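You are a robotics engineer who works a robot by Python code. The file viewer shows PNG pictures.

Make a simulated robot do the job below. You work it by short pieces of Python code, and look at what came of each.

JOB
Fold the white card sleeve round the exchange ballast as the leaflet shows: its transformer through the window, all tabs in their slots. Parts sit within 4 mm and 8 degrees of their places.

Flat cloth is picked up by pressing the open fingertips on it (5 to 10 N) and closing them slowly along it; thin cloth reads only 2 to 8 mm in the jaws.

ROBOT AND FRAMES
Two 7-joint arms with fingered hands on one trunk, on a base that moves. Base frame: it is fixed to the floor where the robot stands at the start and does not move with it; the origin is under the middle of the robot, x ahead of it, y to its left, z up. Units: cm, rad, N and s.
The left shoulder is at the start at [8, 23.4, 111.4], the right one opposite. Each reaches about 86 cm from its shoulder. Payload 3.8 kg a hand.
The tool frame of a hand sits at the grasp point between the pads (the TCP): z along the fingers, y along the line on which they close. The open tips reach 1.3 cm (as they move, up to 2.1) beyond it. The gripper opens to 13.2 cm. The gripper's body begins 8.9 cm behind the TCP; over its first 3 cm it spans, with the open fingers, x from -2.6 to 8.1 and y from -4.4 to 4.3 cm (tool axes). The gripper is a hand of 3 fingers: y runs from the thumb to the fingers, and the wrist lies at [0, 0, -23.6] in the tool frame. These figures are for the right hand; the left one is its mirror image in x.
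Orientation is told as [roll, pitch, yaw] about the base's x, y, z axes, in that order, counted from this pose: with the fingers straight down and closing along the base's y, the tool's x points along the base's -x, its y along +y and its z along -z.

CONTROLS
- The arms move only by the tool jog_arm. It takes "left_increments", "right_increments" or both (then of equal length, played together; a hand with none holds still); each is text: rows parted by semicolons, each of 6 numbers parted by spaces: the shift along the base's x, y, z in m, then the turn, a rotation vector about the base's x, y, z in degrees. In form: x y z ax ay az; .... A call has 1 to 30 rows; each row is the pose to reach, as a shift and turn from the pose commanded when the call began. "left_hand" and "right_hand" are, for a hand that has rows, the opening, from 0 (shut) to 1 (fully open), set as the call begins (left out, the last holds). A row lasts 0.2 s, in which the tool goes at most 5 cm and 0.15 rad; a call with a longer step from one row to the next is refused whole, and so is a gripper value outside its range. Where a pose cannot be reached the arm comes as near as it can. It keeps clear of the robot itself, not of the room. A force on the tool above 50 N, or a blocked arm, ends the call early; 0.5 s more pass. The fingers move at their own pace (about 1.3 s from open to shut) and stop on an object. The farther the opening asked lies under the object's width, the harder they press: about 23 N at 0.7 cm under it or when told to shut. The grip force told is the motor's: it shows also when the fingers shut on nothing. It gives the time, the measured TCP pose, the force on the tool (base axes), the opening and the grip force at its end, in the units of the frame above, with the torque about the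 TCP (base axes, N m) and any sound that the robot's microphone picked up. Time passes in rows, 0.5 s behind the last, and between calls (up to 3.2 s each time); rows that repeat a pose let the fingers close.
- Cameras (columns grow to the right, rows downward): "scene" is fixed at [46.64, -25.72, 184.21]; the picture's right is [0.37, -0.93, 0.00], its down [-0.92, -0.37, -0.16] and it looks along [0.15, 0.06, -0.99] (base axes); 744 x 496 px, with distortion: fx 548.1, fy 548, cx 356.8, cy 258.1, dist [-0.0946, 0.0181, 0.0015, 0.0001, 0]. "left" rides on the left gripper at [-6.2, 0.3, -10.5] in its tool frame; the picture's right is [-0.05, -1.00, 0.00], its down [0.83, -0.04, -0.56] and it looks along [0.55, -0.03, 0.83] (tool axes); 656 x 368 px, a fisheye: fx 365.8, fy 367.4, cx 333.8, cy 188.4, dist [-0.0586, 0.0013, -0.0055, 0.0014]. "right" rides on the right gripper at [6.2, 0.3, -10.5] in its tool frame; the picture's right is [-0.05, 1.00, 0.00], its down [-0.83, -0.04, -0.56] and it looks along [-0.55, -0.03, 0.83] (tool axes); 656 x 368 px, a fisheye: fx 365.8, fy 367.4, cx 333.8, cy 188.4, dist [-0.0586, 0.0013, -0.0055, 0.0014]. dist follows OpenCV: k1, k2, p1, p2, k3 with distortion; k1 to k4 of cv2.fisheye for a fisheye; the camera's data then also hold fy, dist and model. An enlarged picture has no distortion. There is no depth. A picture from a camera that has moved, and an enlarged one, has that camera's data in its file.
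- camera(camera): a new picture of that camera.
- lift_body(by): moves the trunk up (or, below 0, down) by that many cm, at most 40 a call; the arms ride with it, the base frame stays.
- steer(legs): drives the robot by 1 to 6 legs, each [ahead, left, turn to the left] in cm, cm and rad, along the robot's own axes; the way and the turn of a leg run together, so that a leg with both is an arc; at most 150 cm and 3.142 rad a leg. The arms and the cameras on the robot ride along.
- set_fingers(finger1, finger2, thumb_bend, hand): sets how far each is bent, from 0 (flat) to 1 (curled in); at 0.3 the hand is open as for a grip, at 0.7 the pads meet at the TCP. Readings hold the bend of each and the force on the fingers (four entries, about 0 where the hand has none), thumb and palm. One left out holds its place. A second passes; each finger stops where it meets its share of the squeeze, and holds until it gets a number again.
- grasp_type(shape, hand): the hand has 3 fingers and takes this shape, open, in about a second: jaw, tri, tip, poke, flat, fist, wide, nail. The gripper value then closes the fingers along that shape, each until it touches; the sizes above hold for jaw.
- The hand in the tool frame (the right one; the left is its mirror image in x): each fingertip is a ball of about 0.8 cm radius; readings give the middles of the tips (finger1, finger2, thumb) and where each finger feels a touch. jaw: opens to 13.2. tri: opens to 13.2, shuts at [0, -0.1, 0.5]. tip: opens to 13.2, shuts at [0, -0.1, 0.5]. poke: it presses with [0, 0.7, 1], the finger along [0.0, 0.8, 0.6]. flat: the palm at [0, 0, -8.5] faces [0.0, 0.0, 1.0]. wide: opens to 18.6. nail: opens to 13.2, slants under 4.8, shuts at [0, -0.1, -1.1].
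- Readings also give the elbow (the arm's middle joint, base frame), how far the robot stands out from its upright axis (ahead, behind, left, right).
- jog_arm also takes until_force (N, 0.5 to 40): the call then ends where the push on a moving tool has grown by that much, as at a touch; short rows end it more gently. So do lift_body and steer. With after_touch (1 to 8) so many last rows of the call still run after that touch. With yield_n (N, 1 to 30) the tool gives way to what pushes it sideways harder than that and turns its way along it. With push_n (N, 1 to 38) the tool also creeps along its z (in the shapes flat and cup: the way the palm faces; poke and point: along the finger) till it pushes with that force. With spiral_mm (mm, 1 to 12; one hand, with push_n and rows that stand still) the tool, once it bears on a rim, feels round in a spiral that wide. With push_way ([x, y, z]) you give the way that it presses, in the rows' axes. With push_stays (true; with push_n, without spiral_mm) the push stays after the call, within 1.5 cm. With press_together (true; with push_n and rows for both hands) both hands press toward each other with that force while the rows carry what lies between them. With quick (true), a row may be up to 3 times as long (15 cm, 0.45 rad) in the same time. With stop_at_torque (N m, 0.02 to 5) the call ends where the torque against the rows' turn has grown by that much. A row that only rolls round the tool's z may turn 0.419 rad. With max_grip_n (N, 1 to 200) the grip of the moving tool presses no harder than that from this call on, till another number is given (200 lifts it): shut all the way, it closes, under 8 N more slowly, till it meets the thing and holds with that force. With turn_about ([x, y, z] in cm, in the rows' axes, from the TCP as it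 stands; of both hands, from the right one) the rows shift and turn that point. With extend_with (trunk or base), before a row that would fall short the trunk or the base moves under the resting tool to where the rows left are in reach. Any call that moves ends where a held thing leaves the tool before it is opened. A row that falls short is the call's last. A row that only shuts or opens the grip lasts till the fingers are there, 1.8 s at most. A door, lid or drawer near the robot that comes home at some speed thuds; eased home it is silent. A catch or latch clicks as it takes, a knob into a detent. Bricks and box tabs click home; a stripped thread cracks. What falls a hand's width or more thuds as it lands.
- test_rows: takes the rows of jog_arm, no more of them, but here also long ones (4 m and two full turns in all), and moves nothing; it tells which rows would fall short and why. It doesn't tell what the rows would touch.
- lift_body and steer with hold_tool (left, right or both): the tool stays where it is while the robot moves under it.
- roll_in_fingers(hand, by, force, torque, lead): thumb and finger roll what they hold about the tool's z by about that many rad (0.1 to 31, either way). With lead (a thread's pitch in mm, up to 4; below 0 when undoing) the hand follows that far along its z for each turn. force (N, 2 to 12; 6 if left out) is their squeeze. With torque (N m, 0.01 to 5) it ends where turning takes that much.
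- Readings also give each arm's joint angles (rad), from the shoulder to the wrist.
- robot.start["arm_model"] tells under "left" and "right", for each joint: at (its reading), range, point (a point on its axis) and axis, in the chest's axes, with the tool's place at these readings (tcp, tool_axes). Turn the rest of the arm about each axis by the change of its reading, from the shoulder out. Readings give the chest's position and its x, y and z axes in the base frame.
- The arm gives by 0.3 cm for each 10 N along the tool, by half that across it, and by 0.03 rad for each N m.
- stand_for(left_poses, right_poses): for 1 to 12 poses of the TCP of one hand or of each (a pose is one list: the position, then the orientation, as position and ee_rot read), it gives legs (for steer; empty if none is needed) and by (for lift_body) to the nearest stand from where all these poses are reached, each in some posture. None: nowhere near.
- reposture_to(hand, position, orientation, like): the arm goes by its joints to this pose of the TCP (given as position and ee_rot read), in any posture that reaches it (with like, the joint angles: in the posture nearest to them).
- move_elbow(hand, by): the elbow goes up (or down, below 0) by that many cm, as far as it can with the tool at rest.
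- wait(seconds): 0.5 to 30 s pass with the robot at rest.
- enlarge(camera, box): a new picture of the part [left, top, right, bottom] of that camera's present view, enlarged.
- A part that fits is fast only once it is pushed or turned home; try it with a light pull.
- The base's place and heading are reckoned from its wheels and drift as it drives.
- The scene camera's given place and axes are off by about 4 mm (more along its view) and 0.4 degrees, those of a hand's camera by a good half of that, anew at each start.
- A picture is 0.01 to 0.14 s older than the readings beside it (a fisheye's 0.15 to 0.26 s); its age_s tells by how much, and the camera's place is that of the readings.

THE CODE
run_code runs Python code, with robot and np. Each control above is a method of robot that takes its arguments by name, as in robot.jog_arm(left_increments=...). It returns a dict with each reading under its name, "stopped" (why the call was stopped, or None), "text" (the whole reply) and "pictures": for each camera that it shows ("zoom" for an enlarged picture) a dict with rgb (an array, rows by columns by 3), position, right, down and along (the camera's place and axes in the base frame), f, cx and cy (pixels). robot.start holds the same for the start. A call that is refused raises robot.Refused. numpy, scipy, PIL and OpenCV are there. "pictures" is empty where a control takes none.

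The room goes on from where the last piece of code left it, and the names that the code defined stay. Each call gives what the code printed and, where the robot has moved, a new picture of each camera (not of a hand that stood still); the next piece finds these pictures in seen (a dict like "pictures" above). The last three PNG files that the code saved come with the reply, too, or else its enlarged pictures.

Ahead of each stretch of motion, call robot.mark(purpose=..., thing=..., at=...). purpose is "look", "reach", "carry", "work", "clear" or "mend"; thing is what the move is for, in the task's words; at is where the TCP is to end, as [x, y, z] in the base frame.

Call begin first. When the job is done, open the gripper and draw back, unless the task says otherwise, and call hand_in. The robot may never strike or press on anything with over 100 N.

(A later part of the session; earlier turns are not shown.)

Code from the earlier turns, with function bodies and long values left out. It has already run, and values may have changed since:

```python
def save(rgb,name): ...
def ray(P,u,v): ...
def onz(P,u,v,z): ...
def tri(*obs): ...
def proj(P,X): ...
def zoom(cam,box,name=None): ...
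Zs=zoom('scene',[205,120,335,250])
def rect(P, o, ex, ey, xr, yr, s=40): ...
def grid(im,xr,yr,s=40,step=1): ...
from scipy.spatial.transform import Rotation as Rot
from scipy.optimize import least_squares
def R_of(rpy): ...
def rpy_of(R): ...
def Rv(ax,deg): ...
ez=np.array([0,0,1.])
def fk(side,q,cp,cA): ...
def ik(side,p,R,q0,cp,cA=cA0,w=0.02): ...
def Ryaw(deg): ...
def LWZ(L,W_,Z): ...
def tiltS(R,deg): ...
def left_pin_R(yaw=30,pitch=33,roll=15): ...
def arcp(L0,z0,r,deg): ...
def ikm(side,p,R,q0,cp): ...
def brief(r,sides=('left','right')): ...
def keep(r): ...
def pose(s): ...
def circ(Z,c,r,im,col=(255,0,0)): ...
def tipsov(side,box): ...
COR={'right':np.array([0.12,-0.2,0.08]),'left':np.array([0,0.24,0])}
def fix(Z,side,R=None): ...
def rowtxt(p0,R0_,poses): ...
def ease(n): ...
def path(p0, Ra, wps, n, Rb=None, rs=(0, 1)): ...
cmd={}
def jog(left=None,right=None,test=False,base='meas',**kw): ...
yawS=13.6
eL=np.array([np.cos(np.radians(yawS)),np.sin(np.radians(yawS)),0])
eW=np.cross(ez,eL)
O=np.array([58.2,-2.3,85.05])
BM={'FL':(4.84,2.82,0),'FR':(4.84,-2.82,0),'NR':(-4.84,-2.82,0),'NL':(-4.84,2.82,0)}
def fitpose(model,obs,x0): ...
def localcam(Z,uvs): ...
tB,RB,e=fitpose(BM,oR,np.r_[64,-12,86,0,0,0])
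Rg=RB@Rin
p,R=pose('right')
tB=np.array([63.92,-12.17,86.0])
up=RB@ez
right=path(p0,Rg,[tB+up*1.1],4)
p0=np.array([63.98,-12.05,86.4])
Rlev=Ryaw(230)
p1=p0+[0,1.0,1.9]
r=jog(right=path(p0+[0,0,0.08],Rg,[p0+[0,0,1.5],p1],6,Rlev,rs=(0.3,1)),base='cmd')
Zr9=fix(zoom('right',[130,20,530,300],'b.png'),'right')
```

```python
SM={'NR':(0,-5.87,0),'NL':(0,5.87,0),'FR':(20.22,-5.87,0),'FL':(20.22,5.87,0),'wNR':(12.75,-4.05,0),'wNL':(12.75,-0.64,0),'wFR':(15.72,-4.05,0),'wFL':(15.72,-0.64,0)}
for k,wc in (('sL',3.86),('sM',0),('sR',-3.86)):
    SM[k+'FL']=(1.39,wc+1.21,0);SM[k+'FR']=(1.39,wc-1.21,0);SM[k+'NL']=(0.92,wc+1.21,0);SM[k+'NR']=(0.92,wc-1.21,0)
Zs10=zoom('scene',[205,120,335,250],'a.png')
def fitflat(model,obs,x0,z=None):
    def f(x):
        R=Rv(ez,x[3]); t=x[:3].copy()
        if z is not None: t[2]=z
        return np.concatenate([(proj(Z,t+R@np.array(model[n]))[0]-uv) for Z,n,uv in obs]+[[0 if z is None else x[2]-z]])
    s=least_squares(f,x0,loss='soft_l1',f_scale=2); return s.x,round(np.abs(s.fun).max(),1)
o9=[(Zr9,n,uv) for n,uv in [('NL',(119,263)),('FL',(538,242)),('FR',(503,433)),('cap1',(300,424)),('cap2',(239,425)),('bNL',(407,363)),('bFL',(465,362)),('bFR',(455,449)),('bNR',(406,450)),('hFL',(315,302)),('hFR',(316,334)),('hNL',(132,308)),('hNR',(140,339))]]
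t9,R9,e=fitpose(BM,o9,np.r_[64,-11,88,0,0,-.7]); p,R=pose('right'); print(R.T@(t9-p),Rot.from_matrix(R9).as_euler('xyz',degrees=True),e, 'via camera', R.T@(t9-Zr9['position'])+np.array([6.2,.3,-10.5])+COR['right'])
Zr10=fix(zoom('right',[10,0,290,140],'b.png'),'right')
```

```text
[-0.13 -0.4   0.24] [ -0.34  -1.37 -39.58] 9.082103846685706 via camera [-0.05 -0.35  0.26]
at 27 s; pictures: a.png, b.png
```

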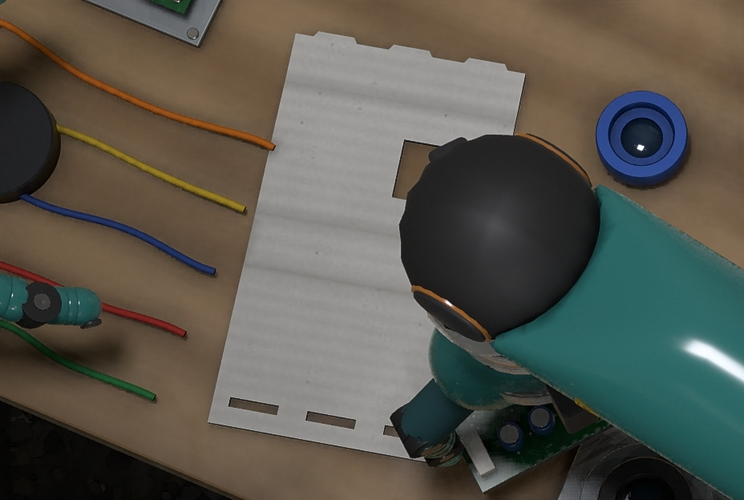

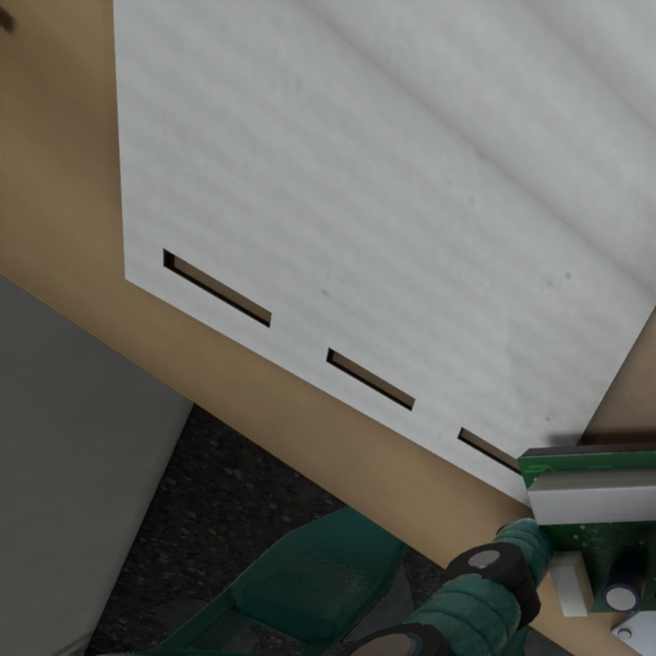

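```python
for Z,n,uv in o9: print(n,proj(Z,t9+R9@np.array(BM[n]))[0]-uv)
xs0,e=fitflat(SM,[(Zs,n,uv) for n,uv in [('NL',(221,428)),('NR',(459,462)),('FR',(525,69)),('FL',(293,37)),('sLFL',(242,403))]],[58,-2,85.4,13],85.44); print(xs0,e)
xs1,e=fitflat(SM,[(Zs10,n,uv) for n,uv in [('NL',(208,422)),('FR',(525,74)),('FL',(295,34)),('sLFL',(231,397)),('sLFR',(279,405)),('sMFL',(307,411)),('wFL',(403,141))]],[58,-2,85.4,13],85.44); print(xs1,e)
o10=[(Zr10,n,uv) for n,uv in [('NL',(125,278)),('sLFL',(163,248)),('sLNL',(164,265)),('sLFR',(272,313)),('sLNR',(270,328)),('sMFL',(329,348)),('sMNL',(327,361)),('sMFR',(415,399)),('sMNR',(412,411)),('sRFL',(462,428)),('sRNL',(458,438))]]
print(fitflat(SM,o10,[58,-2,85.4,13]),fitflat(SM,o10,[58,-2,85.4,13],85.38))
```

```text
NL [-0.14 -0.11]
FL [-0.24  0.11]
FR [-0.02  0.92]
cap1 [ 1.85 -0.21]
cap2 [0.23 1.02]
bNL [0.79 5.2 ]
bFL [-0.93  1.59]
bFR [ 0.63 -2.19]
bNR [-0.52 -1.2 ]
hFL [-3.11 -9.27]
hFR [0.47 0.03]
hNL [-1.9  -7.99]
hNR [2.05 0.95]
[58.57 -1.85 85.44 13.65] 0.3
[58.41 -1.19 85.44 11.58] 1.2
(array([58.07, -1.49, 85.31, 10.5 ]), np.float64(1.0)) (array([58.12, -1.53, 85.38, 10.63]), np.float64(1.4))
at 27 s; pictures: none, as the robot has not moved
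```

```python
def setframe(o,yaw):
    global O,yawS,eL,eW
    O=np.array(o,float); yawS=yaw; eL=np.array([np.cos(np.radians(yaw)),np.sin(np.radians(yaw)),0]); eW=np.cross(ez,eL)
setframe([58.1,-1.5,85.38],11.1)
Rp=Rv(eL,0.8)@Ryaw(yawS+180-0.4)
off=np.array([-0.08,-0.37,0.25])
ph=LWZ(4.62,0,0.6+1.3)-Rp@off; print(ph, Rp[:,1])
right=path(p1,Rlev,[p1+[-0.3,4,0.3],ph+[0,-1,0.8],ph],11,Rp,rs=(0,0.9))
r=jog(right=right,base='cmd'); brief(r,['right']); print(r.get('right_touch'))
Zr11=fix(zoom('right',[130,0,530,300],'a.png'),'right'); Zl11=fix(zoom('left',[380,0,600,200],'b.png'),'left')
```

```text
[62.78 -0.96 87.52] [ 0.19 -0.98 -0.01]
t 30.1 stopped None
  right p [62.86, -0.96, 87.35] rot [-0.011, 0.003, -2.952] F [-0.5, -0.2, -1.1] M [-0.02, 0.02, 0.01] gap 8.55 grip 15.4
    q [1.895, 0.496, -1.258, 1.576, -1.607, 1.583, -0.281] elbow [57.27, -30.72, 110.48] tips [[1.2, 4.96, 0.48], [-1.24, 5.04, 0.48], [0.02, -5.84, 0.43]] ff [8.3, 7.7, 0.1, 0.1, 16.0, 0.1]
[[1.1, 4.43, 0.43], [-1.25, 4.51, 0.48], [-0.04, -5.08, 0.32]]
at 30 s; pictures: scene, right, a.png, b.png
```

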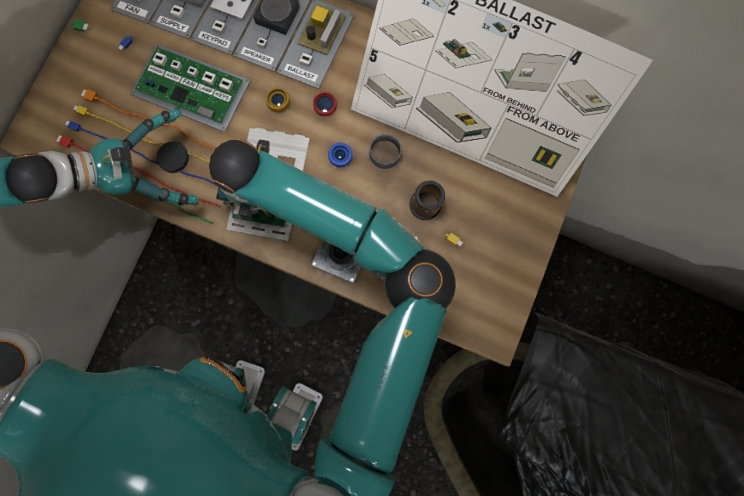

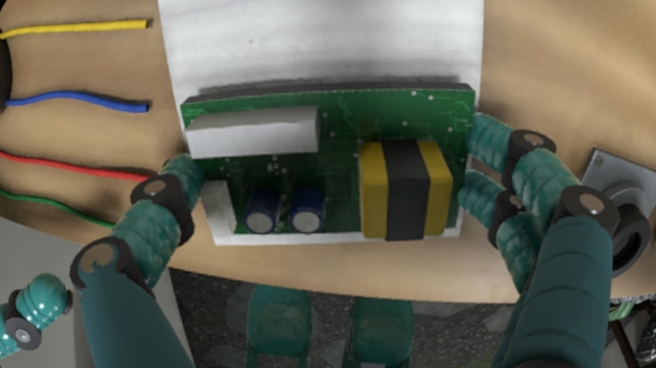

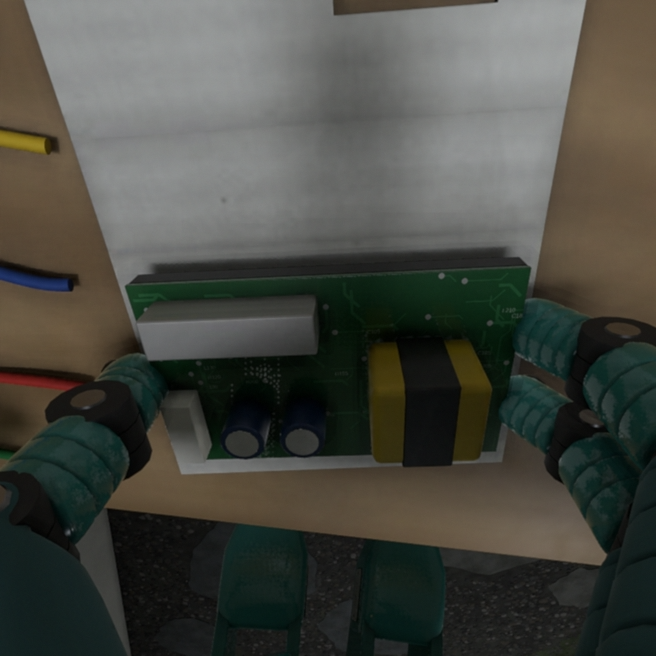

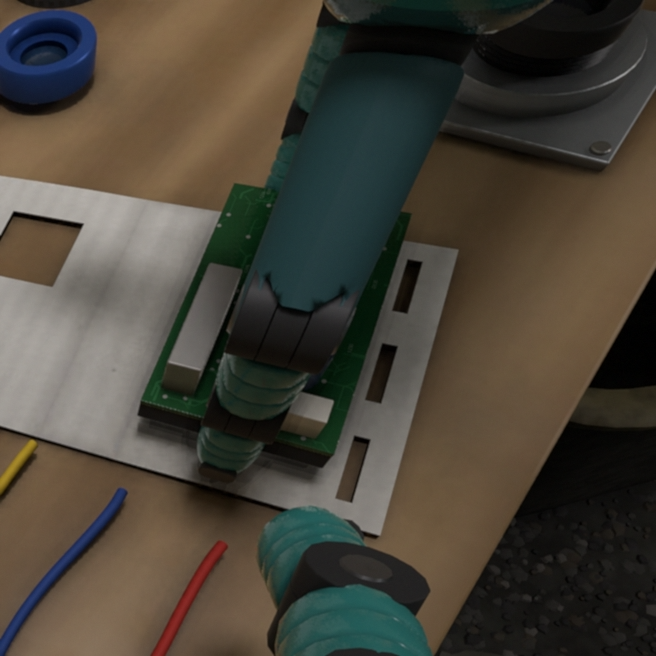

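```python
def rel(Zs_,so,bo,xs=None):
    xs,e=fitflat(SM,[(Zs_,n,uv) for n,uv in so],[O[0],O[1],85.4,yawS])
    t,R,e2=fitpose(BM,[(Zs_,n,uv) for n,uv in bo],np.r_[LWZ(4.6,0,1),0,0,np.radians(yawS-90)])
    Rs=Rv(ez,xs[3]); print('sleeve',xs,e,'ballast in sleeve',Rs.T@(t-xs[:3]),Rot.from_matrix(Rs.T@R).as_euler('xyz',degrees=True),round(e2,1),'transformer',Rs.T@(t+R@[2.3,0,2.4]-xs[:3]))
    return xs,t,R
xs,t,R=rel(Zr11,[('NL',(182,474)),('NR',(502,461)),('wNL',(334,15)),('wNR',(498,2))],[('NL',(126,284)),('FL',(530,266)),('FR',(496,451)),('cap1',(301,442)),('cap2',(241,443)),('bFL',(458,380)),('bFR',(452,465)),('bNR',(403,466)),('hFR',(318,353)),('hNR',(147,359))])
rel(Zl11,[('NL',(380,535)),('NR',(459,249)),('wNR',(83,223)),('wNL',(52,286)),('wFR',(13,212)),('sLNL',(352,502)),('sLFR',(354,437)),('sRFR',(408,259))],[('NL',(141,398)),('FL',(234,183)),('FR',(411,213)),('NR',(333,451)),('hFL',(208,263)),('hNL',(167,363)),('hNR',(199,368))]);
```

```text
sleeve [57.71 -1.57 85.23 11.51] 0.4 ballast in sleeve [ 4.97 -0.06  1.86] [ -0.82  -0.31 -90.7 ] 3.0 transformer [ 4.98 -2.34  4.27]
sleeve [58.26 -1.79 84.84 11.45] 1.5 ballast in sleeve [ 4.94 -0.27  1.64] [  0.33  -0.97 -90.52] 2.6 transformer [ 4.9  -2.53  4.08]
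at 30 s; pictures: none, as the robot has not moved
```

```python
Rp2=Rv(ez,0.6)@Rp
q=ph-0.32*eL+0.06*eW
rows=[(ph*0.5+q*0.5-[0,0,0.2],Rp2),(q-[0,0,0.4],Rp2)]+[(q-[0,0,h],Rp2) for h in np.arange(0.52,1.4,0.1)]
r=jog(right=rows,base='cmd',until_force=1.8); brief(r,['right']); print(r.get('right_touch'))
Zr12=fix(zoom('right',[130,0,530,300],'a.png'),'right'); Zl12=fix(zoom('left',[420,40,570,190],'b.png'),'left')
```

```text
t 31.8 stopped stopped in row 6 (right hand): the force on the tool changed by as much as was asked; the commanded pose now lies on the row's line, as far along as the tool got
  right p [62.43, -0.97, 86.81] rot [-0.01, 0.003, -2.943] F [-0.4, 1.6, -1.0] M [-0.02, 0.02, -0.01] gap 8.53 grip 15.5
    q [1.888, 0.492, -1.265, 1.588, -1.616, 1.578, -0.278] elbow [56.86, -30.65, 110.1] tips [[1.2, 4.96, 0.48], [-1.24, 5.04, 0.48], [0.02, -5.84, 0.43]] ff [8.2, 8.6, 0.0, 0.1, 16.2, 0.1]
[[1.06, 4.41, 0.43], [-1.17, 4.45, 0.52], [-0.04, -5.21, 0.22]]
at 32 s; pictures: scene, right, a.png, b.png
```

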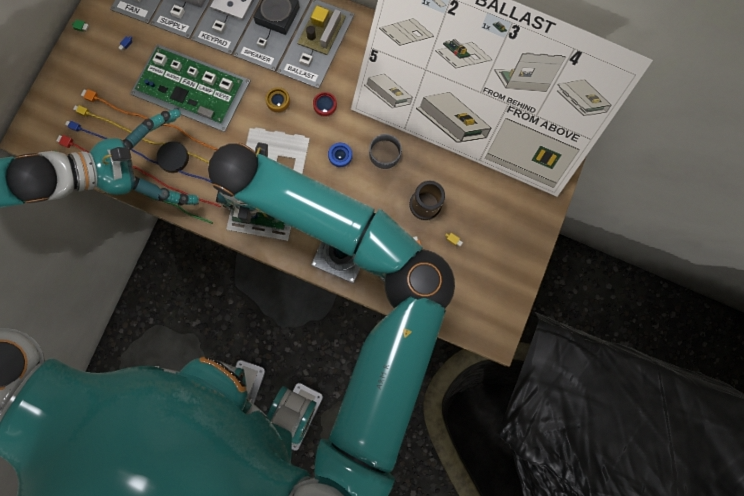

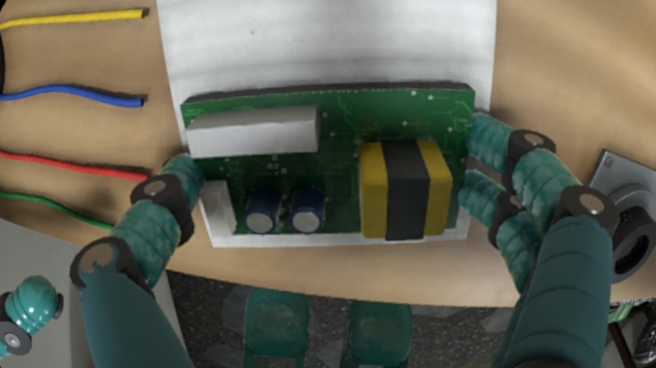

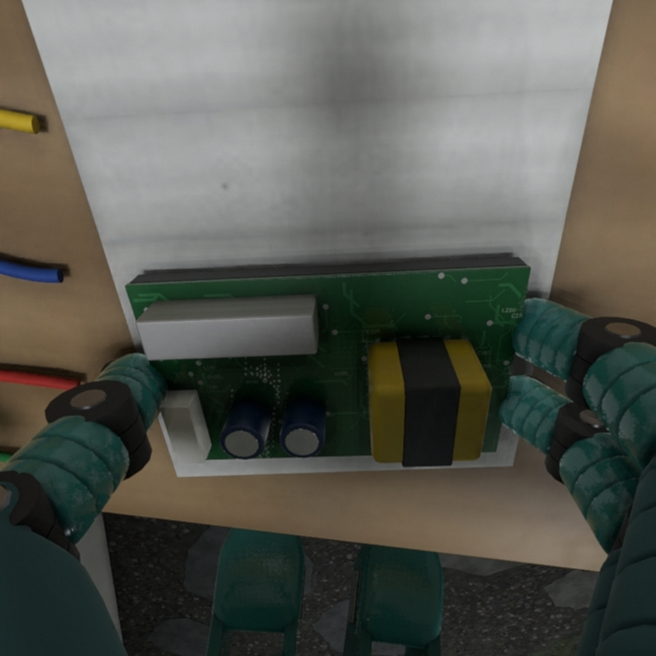

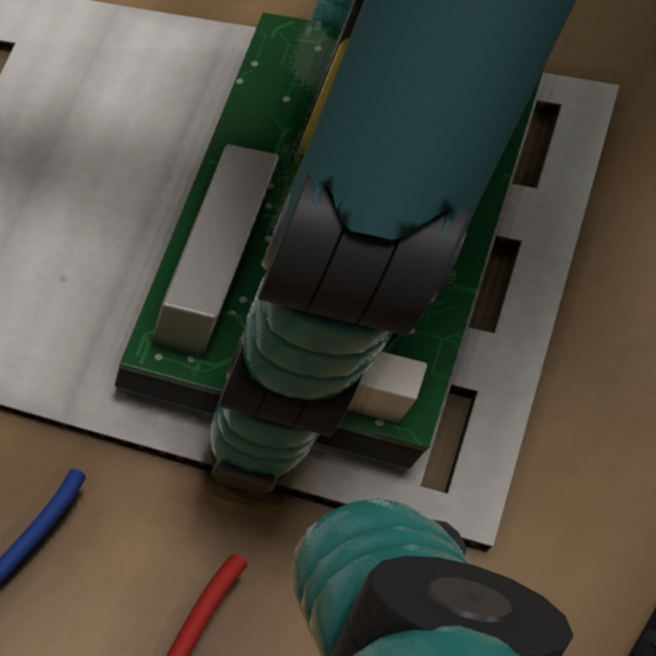

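```python
bo=[('NL',(126,284)),('FL',(530,266)),('FR',(496,451)),('cap1',(301,442)),('cap2',(241,443)),('bFL',(458,380)),('bFR',(452,465)),('bNR',(403,466)),('hFR',(318,353)),('hNR',(147,359))]
def relE(Z,so,edges,bo):
    def f(x):
        R=Rv(ez,x[3]); out=[(proj(Z,x[:3]+R@np.array(SM[n]))[0]-uv) for n,uv in so]
        for (ax,val),uv in edges: out.append([((R.T@(onz(Z,*uv,x[2])-x[:3]))[ax]-val)*40])
        return np.concatenate(out)
    s=least_squares(f,[O[0],O[1],85.3,yawS]); xs=s.x
    t,R,e2=fitpose(BM,[(Z,n,uv) for n,uv in bo],np.r_[LWZ(4.6,0,1),0,0,np.radians(yawS-90)])
    Rs=Rv(ez,xs[3]); print('sleeve',xs,np.abs(s.fun).max().round(1),'ballast in sleeve',Rs.T@(t-xs[:3]),Rot.from_matrix(Rs.T@R).as_euler('xyz',degrees=True),round(e2,1)); return xs,t,R
relE(Zr12,[('NL',(177,477)),('NR',(513,465))],[((1,5.87),(22,2)),((1,-5.87),(612,2))],bo)
rel(Zl12,[('NL',(490,546)),('NR',(620,85)),('sLNL',(447,492)),('sLNR',(477,391)),('sRNR',(561,105)),('wNR',(15,43))],[('NL',(119,366)),('FL',(262,12)),('NR',(427,447)),('hFL',(226,144)),('hFR',(279,154)),('hNL',(163,303)),('hNR',(218,315))]);
```

```text
sleeve [57.83 -1.84 85.28 11.4 ] 0.7 ballast in sleeve [4.57 0.14 1.25] [ -0.77  -0.37 -90.06] 3.0
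sleeve [58.26 -1.84 84.79 11.29] 1.8 ballast in sleeve [4.54 0.11 1.18] [  0.78  -1.29 -89.47] 1.5 transformer [ 4.53 -2.13  3.63]
at 32 s; pictures: none, as the robot has not moved
```

```python
p0,_=pose('right'); cmd['right']=(p0,Rp2)
q=p0+0.06*eL-0.1*eW-[0,0,0.2]
r=jog(right=[((p0+q)/2,Rp2),(q,Rp2)],base='cmd'); brief(r,['right'])
robot.mark(purpose='clear',thing='exchange ballast',at=list(q+[0,0,5]))
r=jog(right=[(q,Rp2)]*2,base='cmd',right_hand=0.80); brief(r,['right'])
Zr13=fix(zoom('right',[130,0,530,300],'a.png'),'right'); Zl13=fix(zoom('left',[420,40,570,190],'b.png'),'left')
```

```text
t 32.4 stopped None
  right p [62.6, -1.07, 86.69] rot [-0.01, 0.003, -2.944] F [-0.3, 0.7, 1.0] M [-0.13, 0.0, 0.0] gap 8.52 grip 15.8
    q [1.887, 0.494, -1.265, 1.585, -1.616, 1.578, -0.283] elbow [57.28, -30.63, 110.0] tips [[1.2, 4.96, 0.48], [-1.24, 5.04, 0.48], [0.02, -5.84, 0.43]] ff [9.1, 10.0, 0.1, 0.0, 16.2, 0.0]
t 34.0 stopped None
  right p [62.65, -1.06, 86.56] rot [-0.012, 0.005, -2.943] F [0.2, -0.6, -0.1] M [0.03, 0.02, 0.01] gap 10.67 grip 0.1
    q [1.883, 0.496, -1.267, 1.588, -1.618, 1.573, -0.283] elbow [57.2, -30.74, 110.15] tips [[1.24, 6.2, 0.48], [-1.25, 6.18, 0.43], [-0.08, -6.23, 0.4]] ff [0.1, 0.0, 0.1, 0.0, 0.0, 0.0]
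at 34 s; pictures: scene, right, a.png, b.png
```

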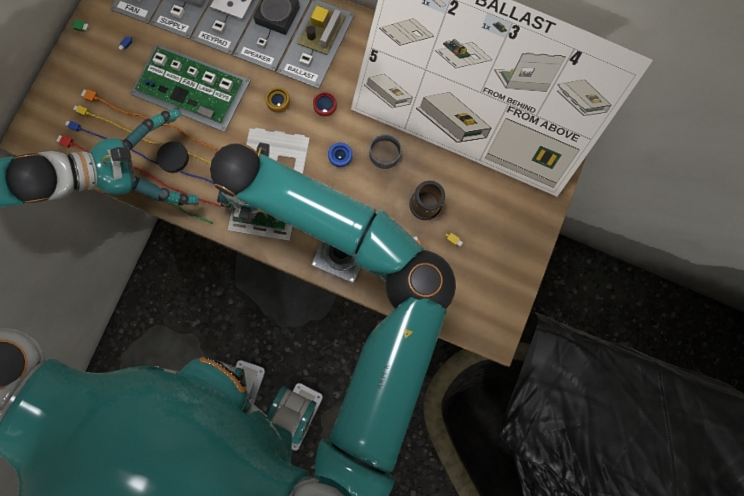

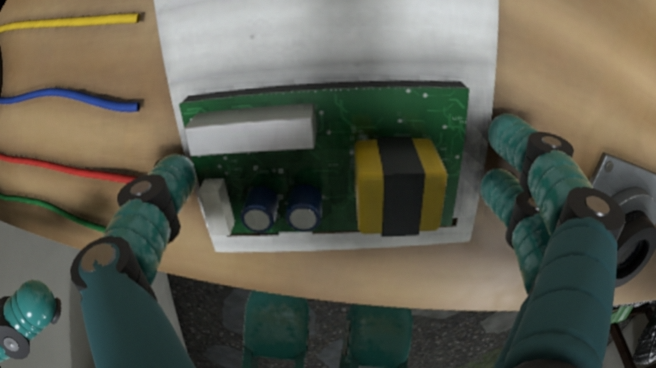

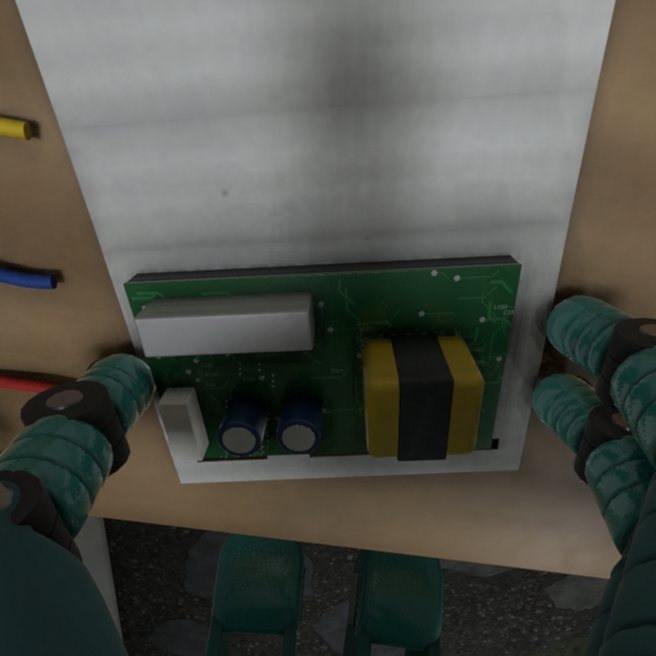

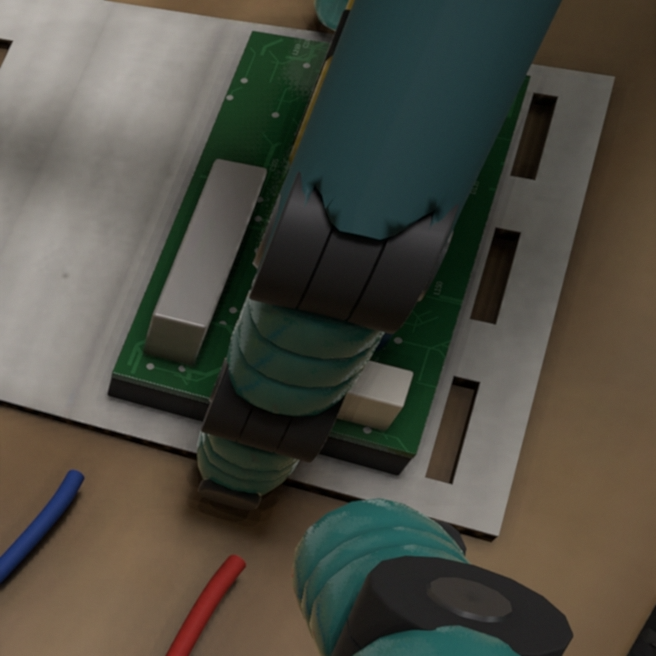

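```python
bo=[('NL',(124,283)),('FL',(521,263)),('FR',(491,449)),('cap1',(297,438)),('cap2',(238,440)),('bFL',(453,377)),('bFR',(446,459)),('bNR',(398,461)),('hFR',(313,349)),('hNR',(145,356))]
xs,t,R=relE(Zr13,[('NL',(181,484)),('NR',(520,469))],[((1,5.87),(15,2)),((1,-5.87),(615,2))],bo)
rel(Zl13,[('NL',(497,536)),('NR',(615,75)),('sLNL',(451,483)),('sLNR',(480,380)),('sRNR',(558,96)),('wNR',(13,41))],[('NL',(111,373)),('FL',(252,30)),('NR',(414,453)),('hFL',(217,159)),('hFR',(266,168)),('hNL',(154,314)),('hNR',(208,326))]);
```

```text
sleeve [58.04 -1.95 85.16 12.3 ] 0.7 ballast in sleeve [4.64 0.34 0.89] [ -1.18   0.04 -90.86] 1.7
sleeve [58.36 -2.09 84.79 12.12] 1.8 ballast in sleeve [4.61 0.22 0.71] [  0.16  -0.85 -90.3 ] 1.5 transformer [ 4.59 -2.04  3.14]
at 34 s; pictures: none, as the robot has not moved
```

```python
setframe([58.04,-1.9,85.35],12.2)
OL=np.array([58.36,-2.09,84.85])   # the same origin as the left camera sees it
Rs_=Ryaw(yawS+180)
ps=LWZ(14.24,-4.96,4.5)
robot.mark(purpose='reach',thing='card sleeve (strip beside the window)',at=list(LWZ(14.24,-4.96,0.3)))
pr,Rr=pose('right'); pl,Rl=pose('left')
right=path(pr,Rr,[pr+[0,0,4],pr+[2,0,5],ps],11,Rs_)
RL=left_pin_R(); TH=np.array([0.02,-7.49,.41])
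def thumb_at(L,W_,z,R=None,o=None):
    R=RL if R is None else R; o=np.array([58.25,-2.0,85.15]) if o is None else o
    return o+L*eL+W_*eW+z*ez-R@TH
left=path(pl,Rl,[pl,thumb_at(5.2,7.6,3.2)],11,RL)
t=jog(left,right,test=True)
if 'every row is in reach' in t['text']:
    r=jog(left,right); brief(r)
    r=keep(robot.grasp_type(shape='nail',hand='right')); brief(r,['right'])
    Zl14=fix(zoom('left',[330,0,600,270],'b.png'),'left'); Zr14=fix(zoom('right',[150,0,500,350],'a.png'),'right')
```

```text
every row is in reach
left fingertips at the last pose, as now bent (base frame): [[74.1, 13.8, 92.4], [73.7, 15.2, 90.5], [61.8, 6.4, 88.3]]
right fingertips at the last pose, as now bent (base frame): [[75.4, -9.5, 89.4], [73.1, -10.1, 89.4], [71.7, 2.3, 89.5]]
t 36.7 stopped None
  left p [67.46, 10.84, 90.17] rot [0.378, -0.945, -1.291] F [0.9, 0.4, -0.6] M [-0.02, -0.04, -0.03] gap 13.17 grip 0.0
    q [1.386, 1.667, -1.304, 2.265, -2.267, 0.229, -1.187] elbow [36.45, 46.82, 114.41] tips [[-1.29, 7.35, 0.55], [1.2, 7.44, 0.48], [0.02, -7.49, 0.41]] ff [0.0, 0.0, 0.1, 0.1, 0.0, 0.1]
  right p [72.95, -3.83, 89.87] rot [-0.003, -0.008, -2.926] F [0.5, 0.6, -0.1] M [-0.01, 0.03, -0.01] gap 10.62 grip 0.1
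    q [1.957, 0.461, -1.243, 1.15, -1.576, 1.625, -0.682] elbow [56.87, -29.02, 112.01] tips [[1.24, 6.2, 0.48], [-1.23, 6.13, 0.44], [-0.08, -6.23, 0.4]] ff [0.1, 0.0, 0.0, 0.1, 0.0, 0.0]
t 37.6 stopped None
  right p [72.96, -3.85, 89.89] rot [-0.001, -0.005, -2.925] F [0.2, 0.2, -0.2] M [-0.01, 0.04, -0.04] gap 13.11 grip 0.0
    q [1.957, 0.461, -1.243, 1.154, -1.578, 1.625, -0.681] elbow [56.87, -29.02, 112.01] tips [[1.17, 7.26, 0.46], [-1.24, 7.4, 0.47], [0.0, -7.43, 0.33]] ff [0.0, 0.1, 0.0, 0.1, 0.1, 0.1]
at 38 s; pictures: scene, right, left, b.png, a.png
```

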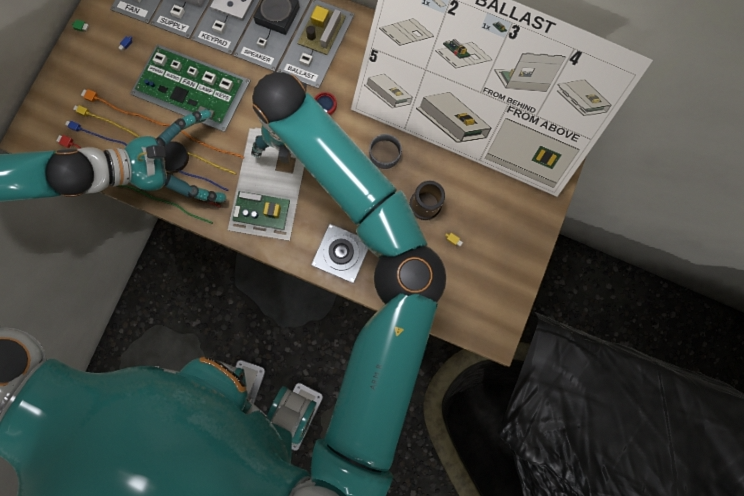

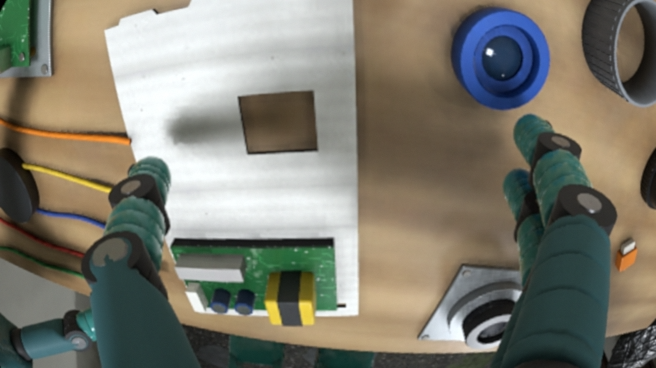

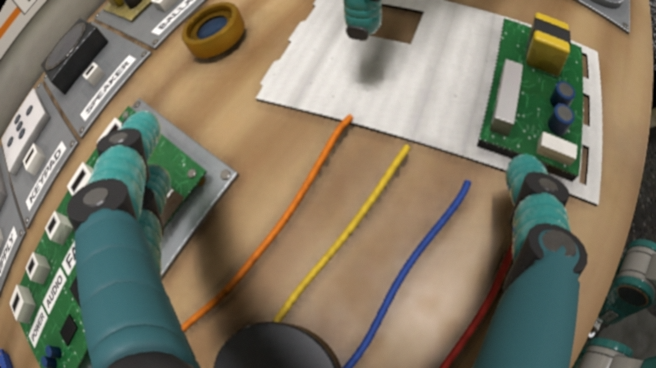

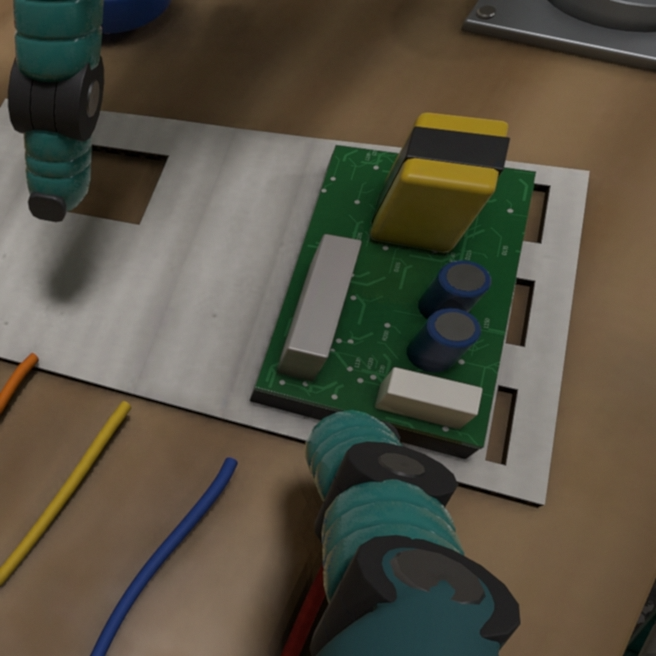

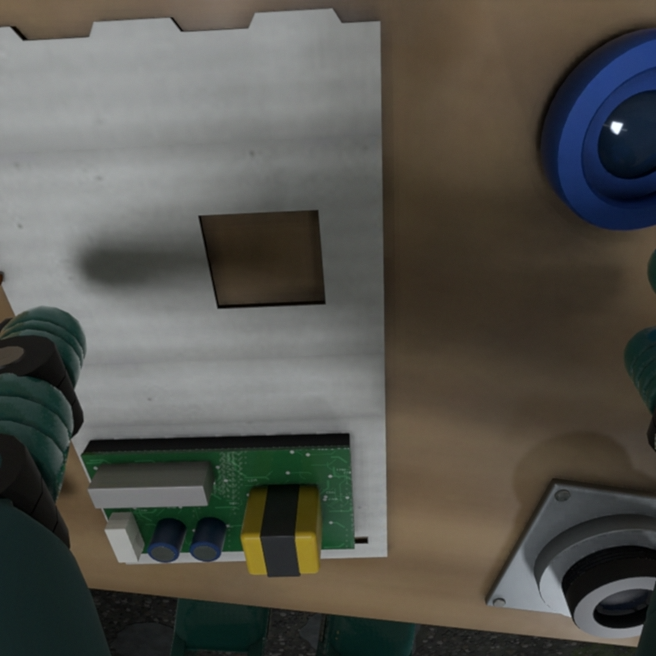

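```python
Zs14=zoom('scene',[215,175,315,245],'a.png')
o14=[(Zr14,n,uv) for n,uv in [('FR',(381,21)),('NR',(387,556)),('NL',(119,563)),('wFL',(199,215)),('wFR',(318,209)),('wNR',(325,304)),('wNL',(218,308))]]
print(fitflat(SM,o14,[58,-2,85.4,13]),fitflat(SM,o14,[58,-2,85.4,13],85.38))
for n,uv in [('wFR',(318,209)),('wNR',(325,304)),('edge',(384,250))]:
    q=onz(Zr14,*uv,85.35); print(n,q,(q-O)@eL,(q-O)@eW)
p,R=pose('right'); print('cam in tool',R.T@(Zr14['position']-p)-COR['right'], p, cmd['right'][0])
rel(Zl14,[('NL',(546,501)),('NR',(590,170)),('sLNL',(506,465)),('sLNR',(517,388)),('sRNR',(551,185)),('wNR',(169,155)),('wNL',(140,224))],[('NL',(253,387)),('FL',(335,146)),('FR',(536,170)),('NR',(483,446)),('hFL',(325,234)),('hFR',(362,239)),('hNL',(286,345)),('hNR',(328,356)),('cap1',(464,277)),('cap2',(453,326))]);
```

```text
(array([57.9 , -1.74, 85.2 , 11.61]), np.float64(3.9)) (array([57.97, -1.74, 85.38, 11.57]), np.float64(3.6))
wFR [74.21 -2.53 85.35] 15.671175683436708 -4.0328375528972735
wNR [71.27 -3.14 85.35] 12.668026825136343 -4.003008411860369
edge [73.31 -4.59 85.35] 14.358023373630632 -5.860069483630422
cam in tool [  6.29   0.31 -10.54] [72.96 -3.85 89.89] [73.01 -3.74 89.85]
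sleeve [58.2  -2.23 84.96 12.23] 1.7 ballast in sleeve [4.63 0.39 0.86] [ -0.24  -0.27 -90.64] 2.0 transformer [ 4.61 -1.9   3.27]
at 38 s; pictures: a.png
```

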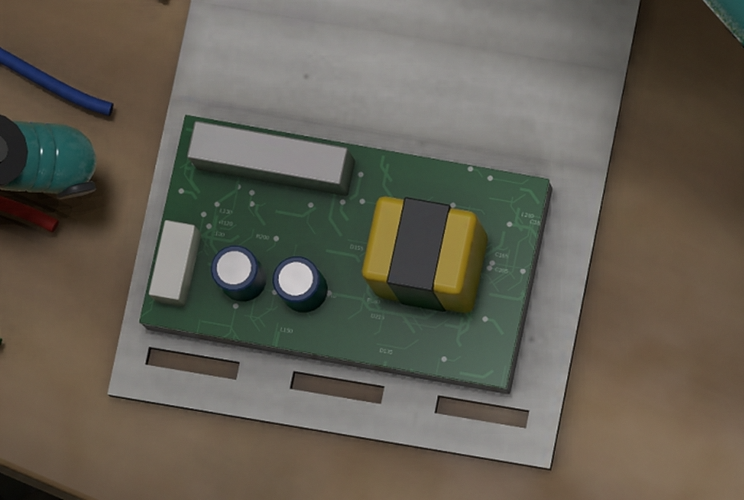

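```python
def scene_rel(Z,so,bo,hs=(0.6,0.75)):
    xs,e=fitflat(SM,[(Z,n,uv) for n,uv in so],[58.5,-1.5,85.44,12],85.44); Rs=Rv(ez,xs[3])
    for h in hs:
        xb,e2=fitflat(BM,[(Z,n,uv) for n,uv in bo],[63,-1,86,-78],85.44+h)
        print(xs,e,'h',h,Rs.T@(xb[:3]-xs[:3]),round(xb[3]-xs[3],1),e2)
    return xs
xs=scene_rel(Zs14,[('NL',(108,395)),('NR',(551,467)),('sLFL',(149,347)),('sRFR',(529,411)),('sRNR',(527,428))],[('NL',(186,115)),('FL',(549,179)),('FR',(507,386)),('NR',(139,323)),('cap1',(296,278)),('cap2',(233,267))])
Rs=Rv(ez,xs[3])
for n,uv in [('bottom FR',(511,393)),('bottom FL',(552,187)),('bottom NR',(146,329))]: print(n,Rs.T@(onz(Zs14,*uv,85.44)-xs[:3]))
```

```text
[58.48 -1.45 85.44 12.4 ] 1.3 h 0.6 [4.67 0.39 0.6 ] -90.6 1.4
[58.48 -1.45 85.44 12.4 ] 1.3 h 0.75 [4.63 0.36 0.75] -90.6 1.3
bottom FR [ 1.77 -4.48  0.  ]
bottom FL [ 7.38 -4.52  0.  ]
bottom NR [1.87 5.24 0.  ]
at 38 s; pictures: none, as the robot has not moved
```

```python
setframe([58.0,-1.85,85.35],12.1)
Rs_=Ryaw(yawS+180)
ctr=np.array([onz(Zr14,318,209,85.35),onz(Zr14,325,304,85.35)]).mean(0)-0.915*eW; print(ctr,(ctr-O)@eL,(ctr-O)@eW)
p0=(pose('right')[0]+cmd['right'][0])/2; cmd['right']=(p0,cmd['right'][1])
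q=ctr+[0,0,2.3]
r=jog(right=path(p0,cmd['right'][1],[p0,q],6,Rs_),base='cmd',right_hand=0.22); brief(r,['right'])
Zr15=fix(zoom('right',[200,40,480,320],'a.png'),'right'); Zl15=fix(zoom('left',[310,0,460,110],'b.png'),'left')
```

```text
[72.93 -3.73 85.35] 14.205222669033434 -4.965460160085225
t 40.9 stopped None
  right p [72.88, -3.58, 87.7] rot [-0.001, -0.005, -2.925] F [-1.2, 0.6, 0.6] M [-0.02, -0.02, 0.0] gap 2.94 grip 0.1
    q [1.923, 0.449, -1.26, 1.154, -1.599, 1.59, -0.677] elbow [56.88, -28.87, 110.89] tips [[1.17, 2.24, -1.17], [-1.14, 2.23, -1.04], [-0.03, -2.42, -1.22]] ff [0.0, 0.0, 0.1, 0.0, 0.0, 0.1]
at 41 s; pictures: scene, right, a.png, b.png
```

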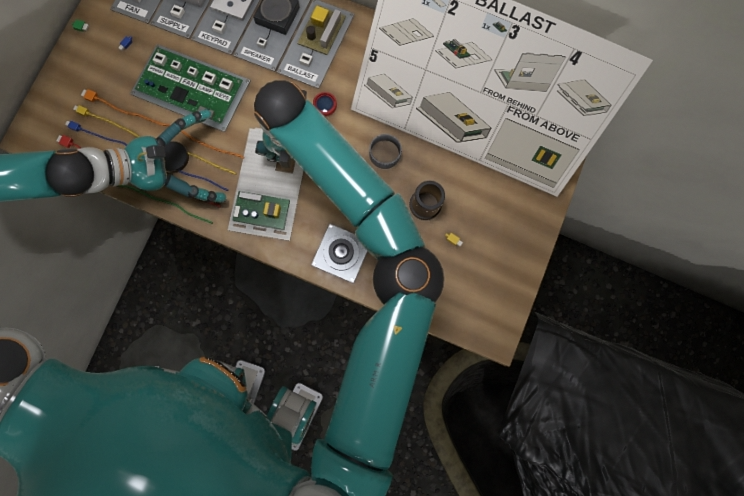

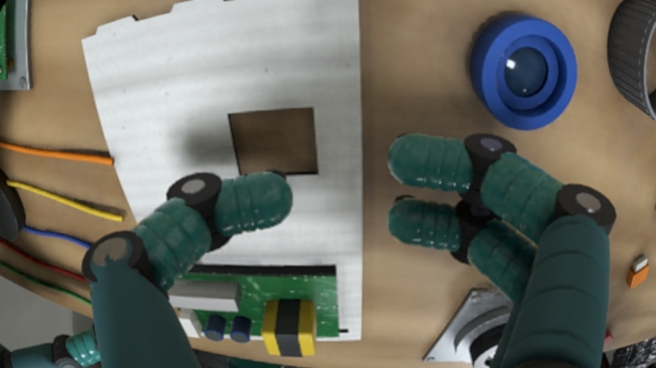

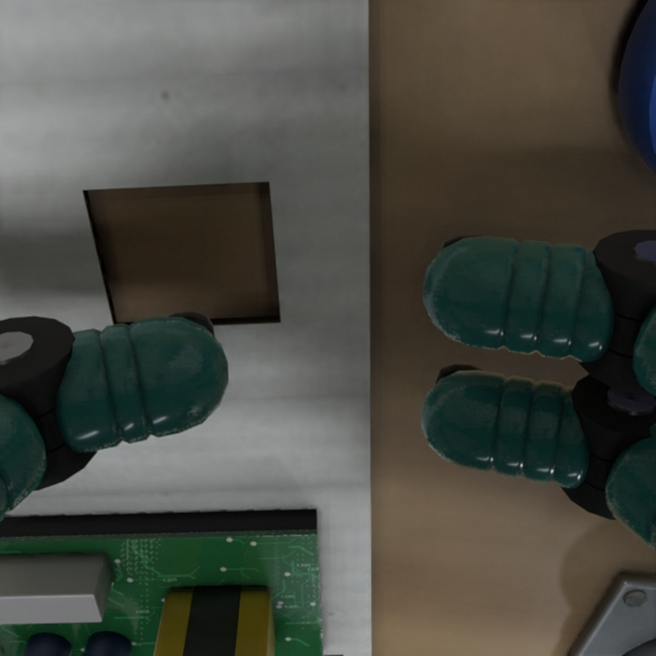

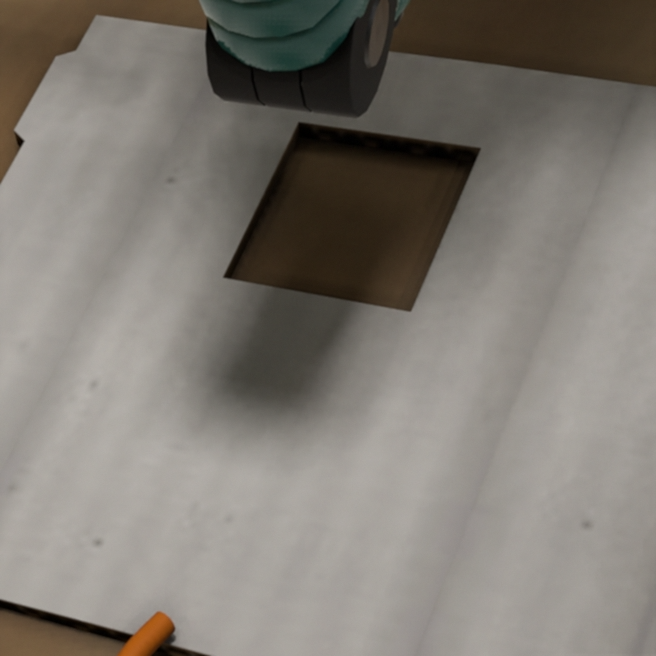

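```python
Zr16=fix(zoom('right',[420,0,620,200],'a.png'),'right')
P15=fix(seen['right'],'right')
p,R=pose('right')
for z in (86.3,86.8,87.3): print(z,[(round((q-O)@eL,2),round((q-O)@eW,2)) for q in [onz(P15,527,67,z),onz(P15,484,75,z),onz(P15,524,118,z)]])
q,e=tri((P15,528,68),(Zs,642,137)); print(q,e,(q-O)@eL,(q-O)@eW)
q=onz(Zs,642,137,86.6); print('scene',(q-xs[:3])@eL,(q-xs[:3])@eW, np.linalg.norm(onz(Zs,596,137,86.6)-onz(Zs,688,137,86.6))/2)
# knuckle hubs of finger 1 (plane x=2.0 in the tool frame)
for uv in [(486,143),(590,203)]:
    o,d=ray(P15,*uv); o=R.T@(o-p); d=R.T@d; print('hub',o+d*(2.05-o[0])/d[0])
for uv in [(193,187),(112,250)]:
    o,d=ray(P15,*uv); o=R.T@(o-p); d=R.T@d; print('thumb hub',o+d*(0.85-o[0])/d[0])
o15=[(Zr15,n,uv) for n,uv in [('wFL',(83,190)),('wFR',(269,182)),('wNR',(281,322))]]
for Z,n,uv in o15: q=onz(Z,*uv,85.35); print(n,R.T@(q-p))
print('edge',R.T@(onz(Zr15,370,250,85.35)-p), R.T@(Zr15['position']-p)-COR['right'])
```

```text
86.3 [(np.float64(17.67), np.float64(-11.9)), (np.float64(17.23), np.float64(-10.13)), (np.float64(15.62), np.float64(-12.1))]
86.8 [(np.float64(17.79), np.float64(-11.6)), (np.float64(17.37), np.float64(-9.91)), (np.float64(15.83), np.float64(-11.79))]
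87.3 [(np.float64(17.92), np.float64(-11.31)), (np.float64(17.52), np.float64(-9.69)), (np.float64(16.04), np.float64(-11.49))]
[77.93 -9.68 86.7 ] [0.17, 0.17] 17.850170187148795 -11.836266787836006
scene 17.470712428524603 -12.224380774114834 2.2590282288153425
hub [ 2.05  4.16 -1.98]
hub [ 2.05  5.92 -4.94]
thumb hub [ 0.85 -4.3  -1.65]
thumb hub [ 0.85 -5.89 -4.51]
wFL [ 1.55 -4.06  2.35]
wFR [ 1.53 -0.75  2.34]
wNR [-1.39 -0.75  2.36]
edge [0.1  1.02 2.35] [  6.22   0.43 -10.39]
at 41 s; pictures: a.png
```

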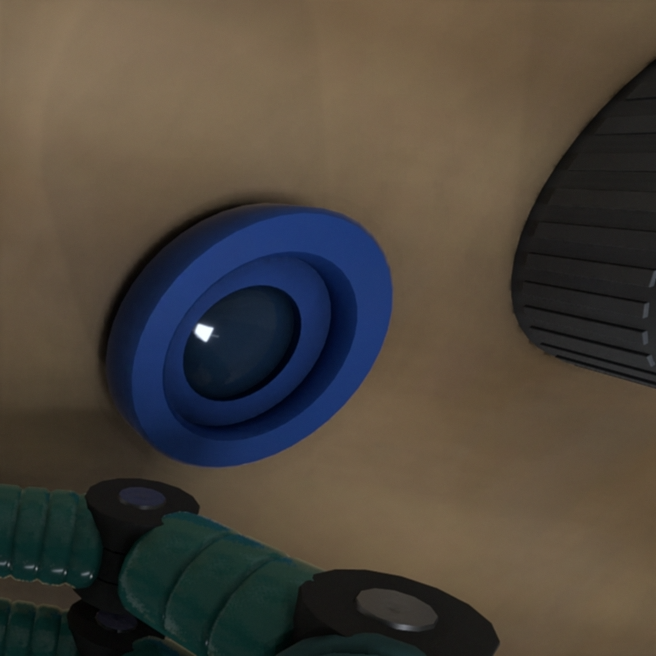

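```python
p0=(pose('right')[0]+cmd['right'][0])/2; cmd['right']=(p0,Rs_)
q=p0-0.38*eL-0.1*eW; q[2]=85.55
rows=path(p0,Rs_,[q+[0,0,1],q],4)+[(q-[0,0,h],Rs_) for h in np.arange(0.12,1.1,0.12)]
r=jog(right=rows,base='cmd',until_force=3); brief(r,['right']); print(r.get('right_touch'))
Zr17=fix(zoom('right',[200,40,480,320],'a.png'),'right')
```

```text
t 44.2 stopped stopped in row 13 (right hand): the force on the tool changed by as much as was asked; the commanded pose now lies on the row's line, as far along as the tool got
  right p [72.63, -3.77, 84.73] rot [-0.001, -0.005, -2.925] F [-0.7, 0.1, 1.1] M [0.01, -0.01, 0.05] gap 2.97 grip 0.1
    q [1.878, 0.449, -1.283, 1.176, -1.628, 1.546, -0.667] elbow [57.36, -29.56, 109.32] tips [[1.23, 2.29, -1.12], [-1.2, 2.2, -1.12], [0.05, -2.33, -1.16]] ff [0.1, 0.1, 0.0, 0.0, 0.4, 0.0]
[None, None, [0.03, -2.3, -0.32]]
at 44 s; pictures: scene, right, a.png
```

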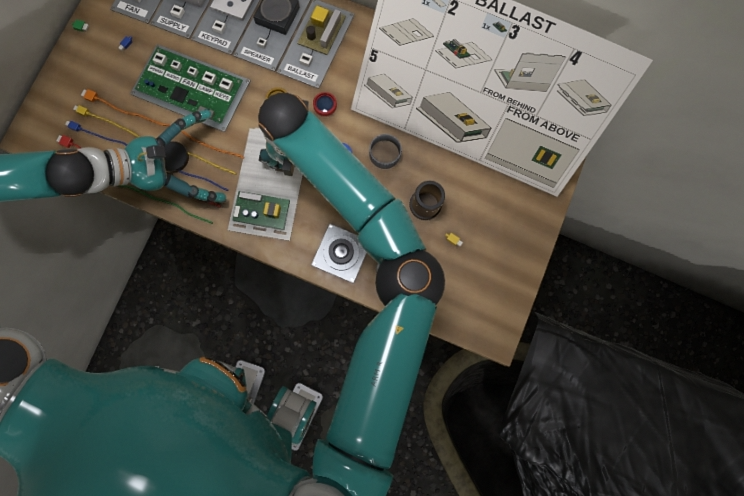

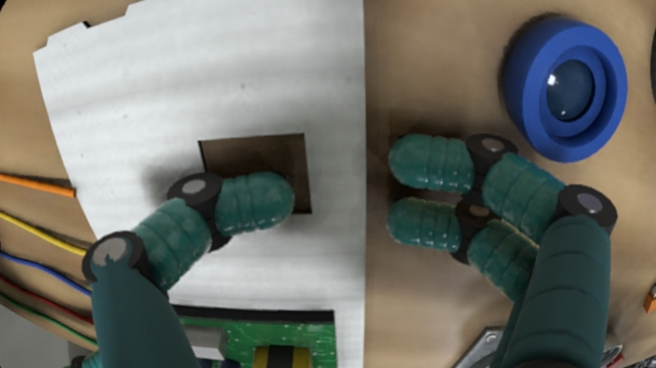

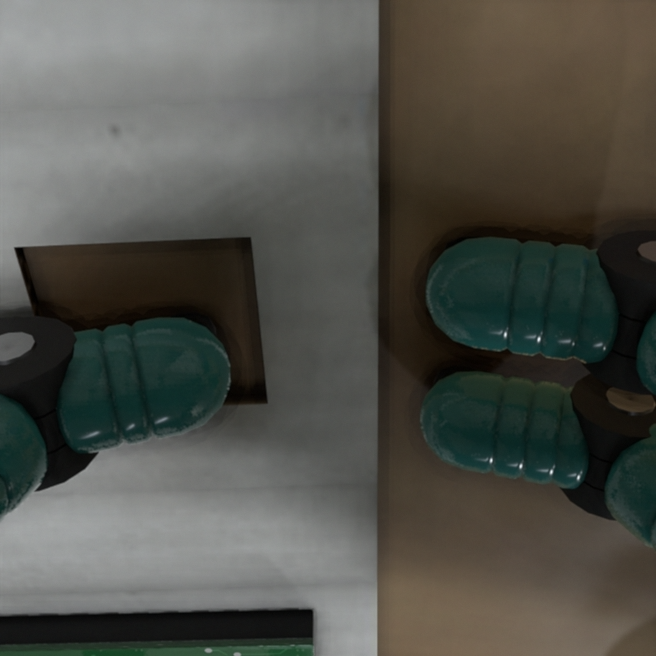

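```python
Z0='0 0 0 0 0 0'
r=keep(robot.jog_arm(right_increments=';'.join([Z0]*3),push_n=3)); brief(r,['right']); print(r.get('right_touch'))
r=keep(robot.jog_arm(right_increments=';'.join([Z0]*6),push_n=3,right_hand=0.0,max_grip_n=5)); brief(r,['right']); print(r.get('right_touch')); print(r['text'][-300:])
Zr18=fix(zoom('right',[200,40,480,320],'a.png'),'right'); Zl18=fix(zoom('left',[330,0,600,270],'b.png'),'left')
```

```text
t 45.1 stopped None
  right p [72.64, -3.79, 84.72] rot [-0.002, -0.003, -2.925] F [0.3, -0.7, 5.2] M [-0.01, -0.03, 0.02] gap 2.91 grip 0.0
    q [1.878, 0.449, -1.283, 1.176, -1.628, 1.546, -0.667] elbow [57.36, -29.56, 109.32] tips [[1.16, 2.17, -1.17], [-1.2, 2.2, -1.12], [-0.05, -2.47, -1.22]] ff [2.0, 1.2, 0.0, 0.0, 2.0, 0.0]
[[1.33, 1.81, -0.27], [-0.97, 1.81, -0.25], [-0.02, -2.28, -0.26]]
t 46.7 stopped None
  right p [72.65, -3.79, 84.77] rot [-0.002, -0.005, -2.925] F [-2.6, -1.4, 3.5] M [0.01, 0.0, 0.02] gap 1.11 grip 5.1
    q [1.878, 0.447, -1.281, 1.173, -1.627, 1.548, -0.668] elbow [57.48, -29.34, 109.29] tips [[1.24, 1.29, -1.15], [-1.18, 1.26, -1.12], [-0.05, -1.51, -1.13]] ff [2.8, 2.7, 0.1, 0.0, 4.8, 0.1]
[[1.15, 0.73, -0.42], [-1.19, 0.72, -0.46], [0.04, -1.02, -0.49]]
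 allow a turn about the tool's z of: [3.665, -2.269]
trunk travel left (down, up): [-40.5, 7.6]
robot x, y, heading: [17.24, -6.83, -0.0]
stands out: [64.4, 28.0, 61.2, 30.9]
chest position: [20.27, -6.98, 110.78]
chest axes: [[0.92, -0.0042, -0.3919], [0.0046, 1.0, 0.0001], [0.3919, -0.0019, 0.92]]
at 47 s; pictures: scene, right, a.png, b.png
```

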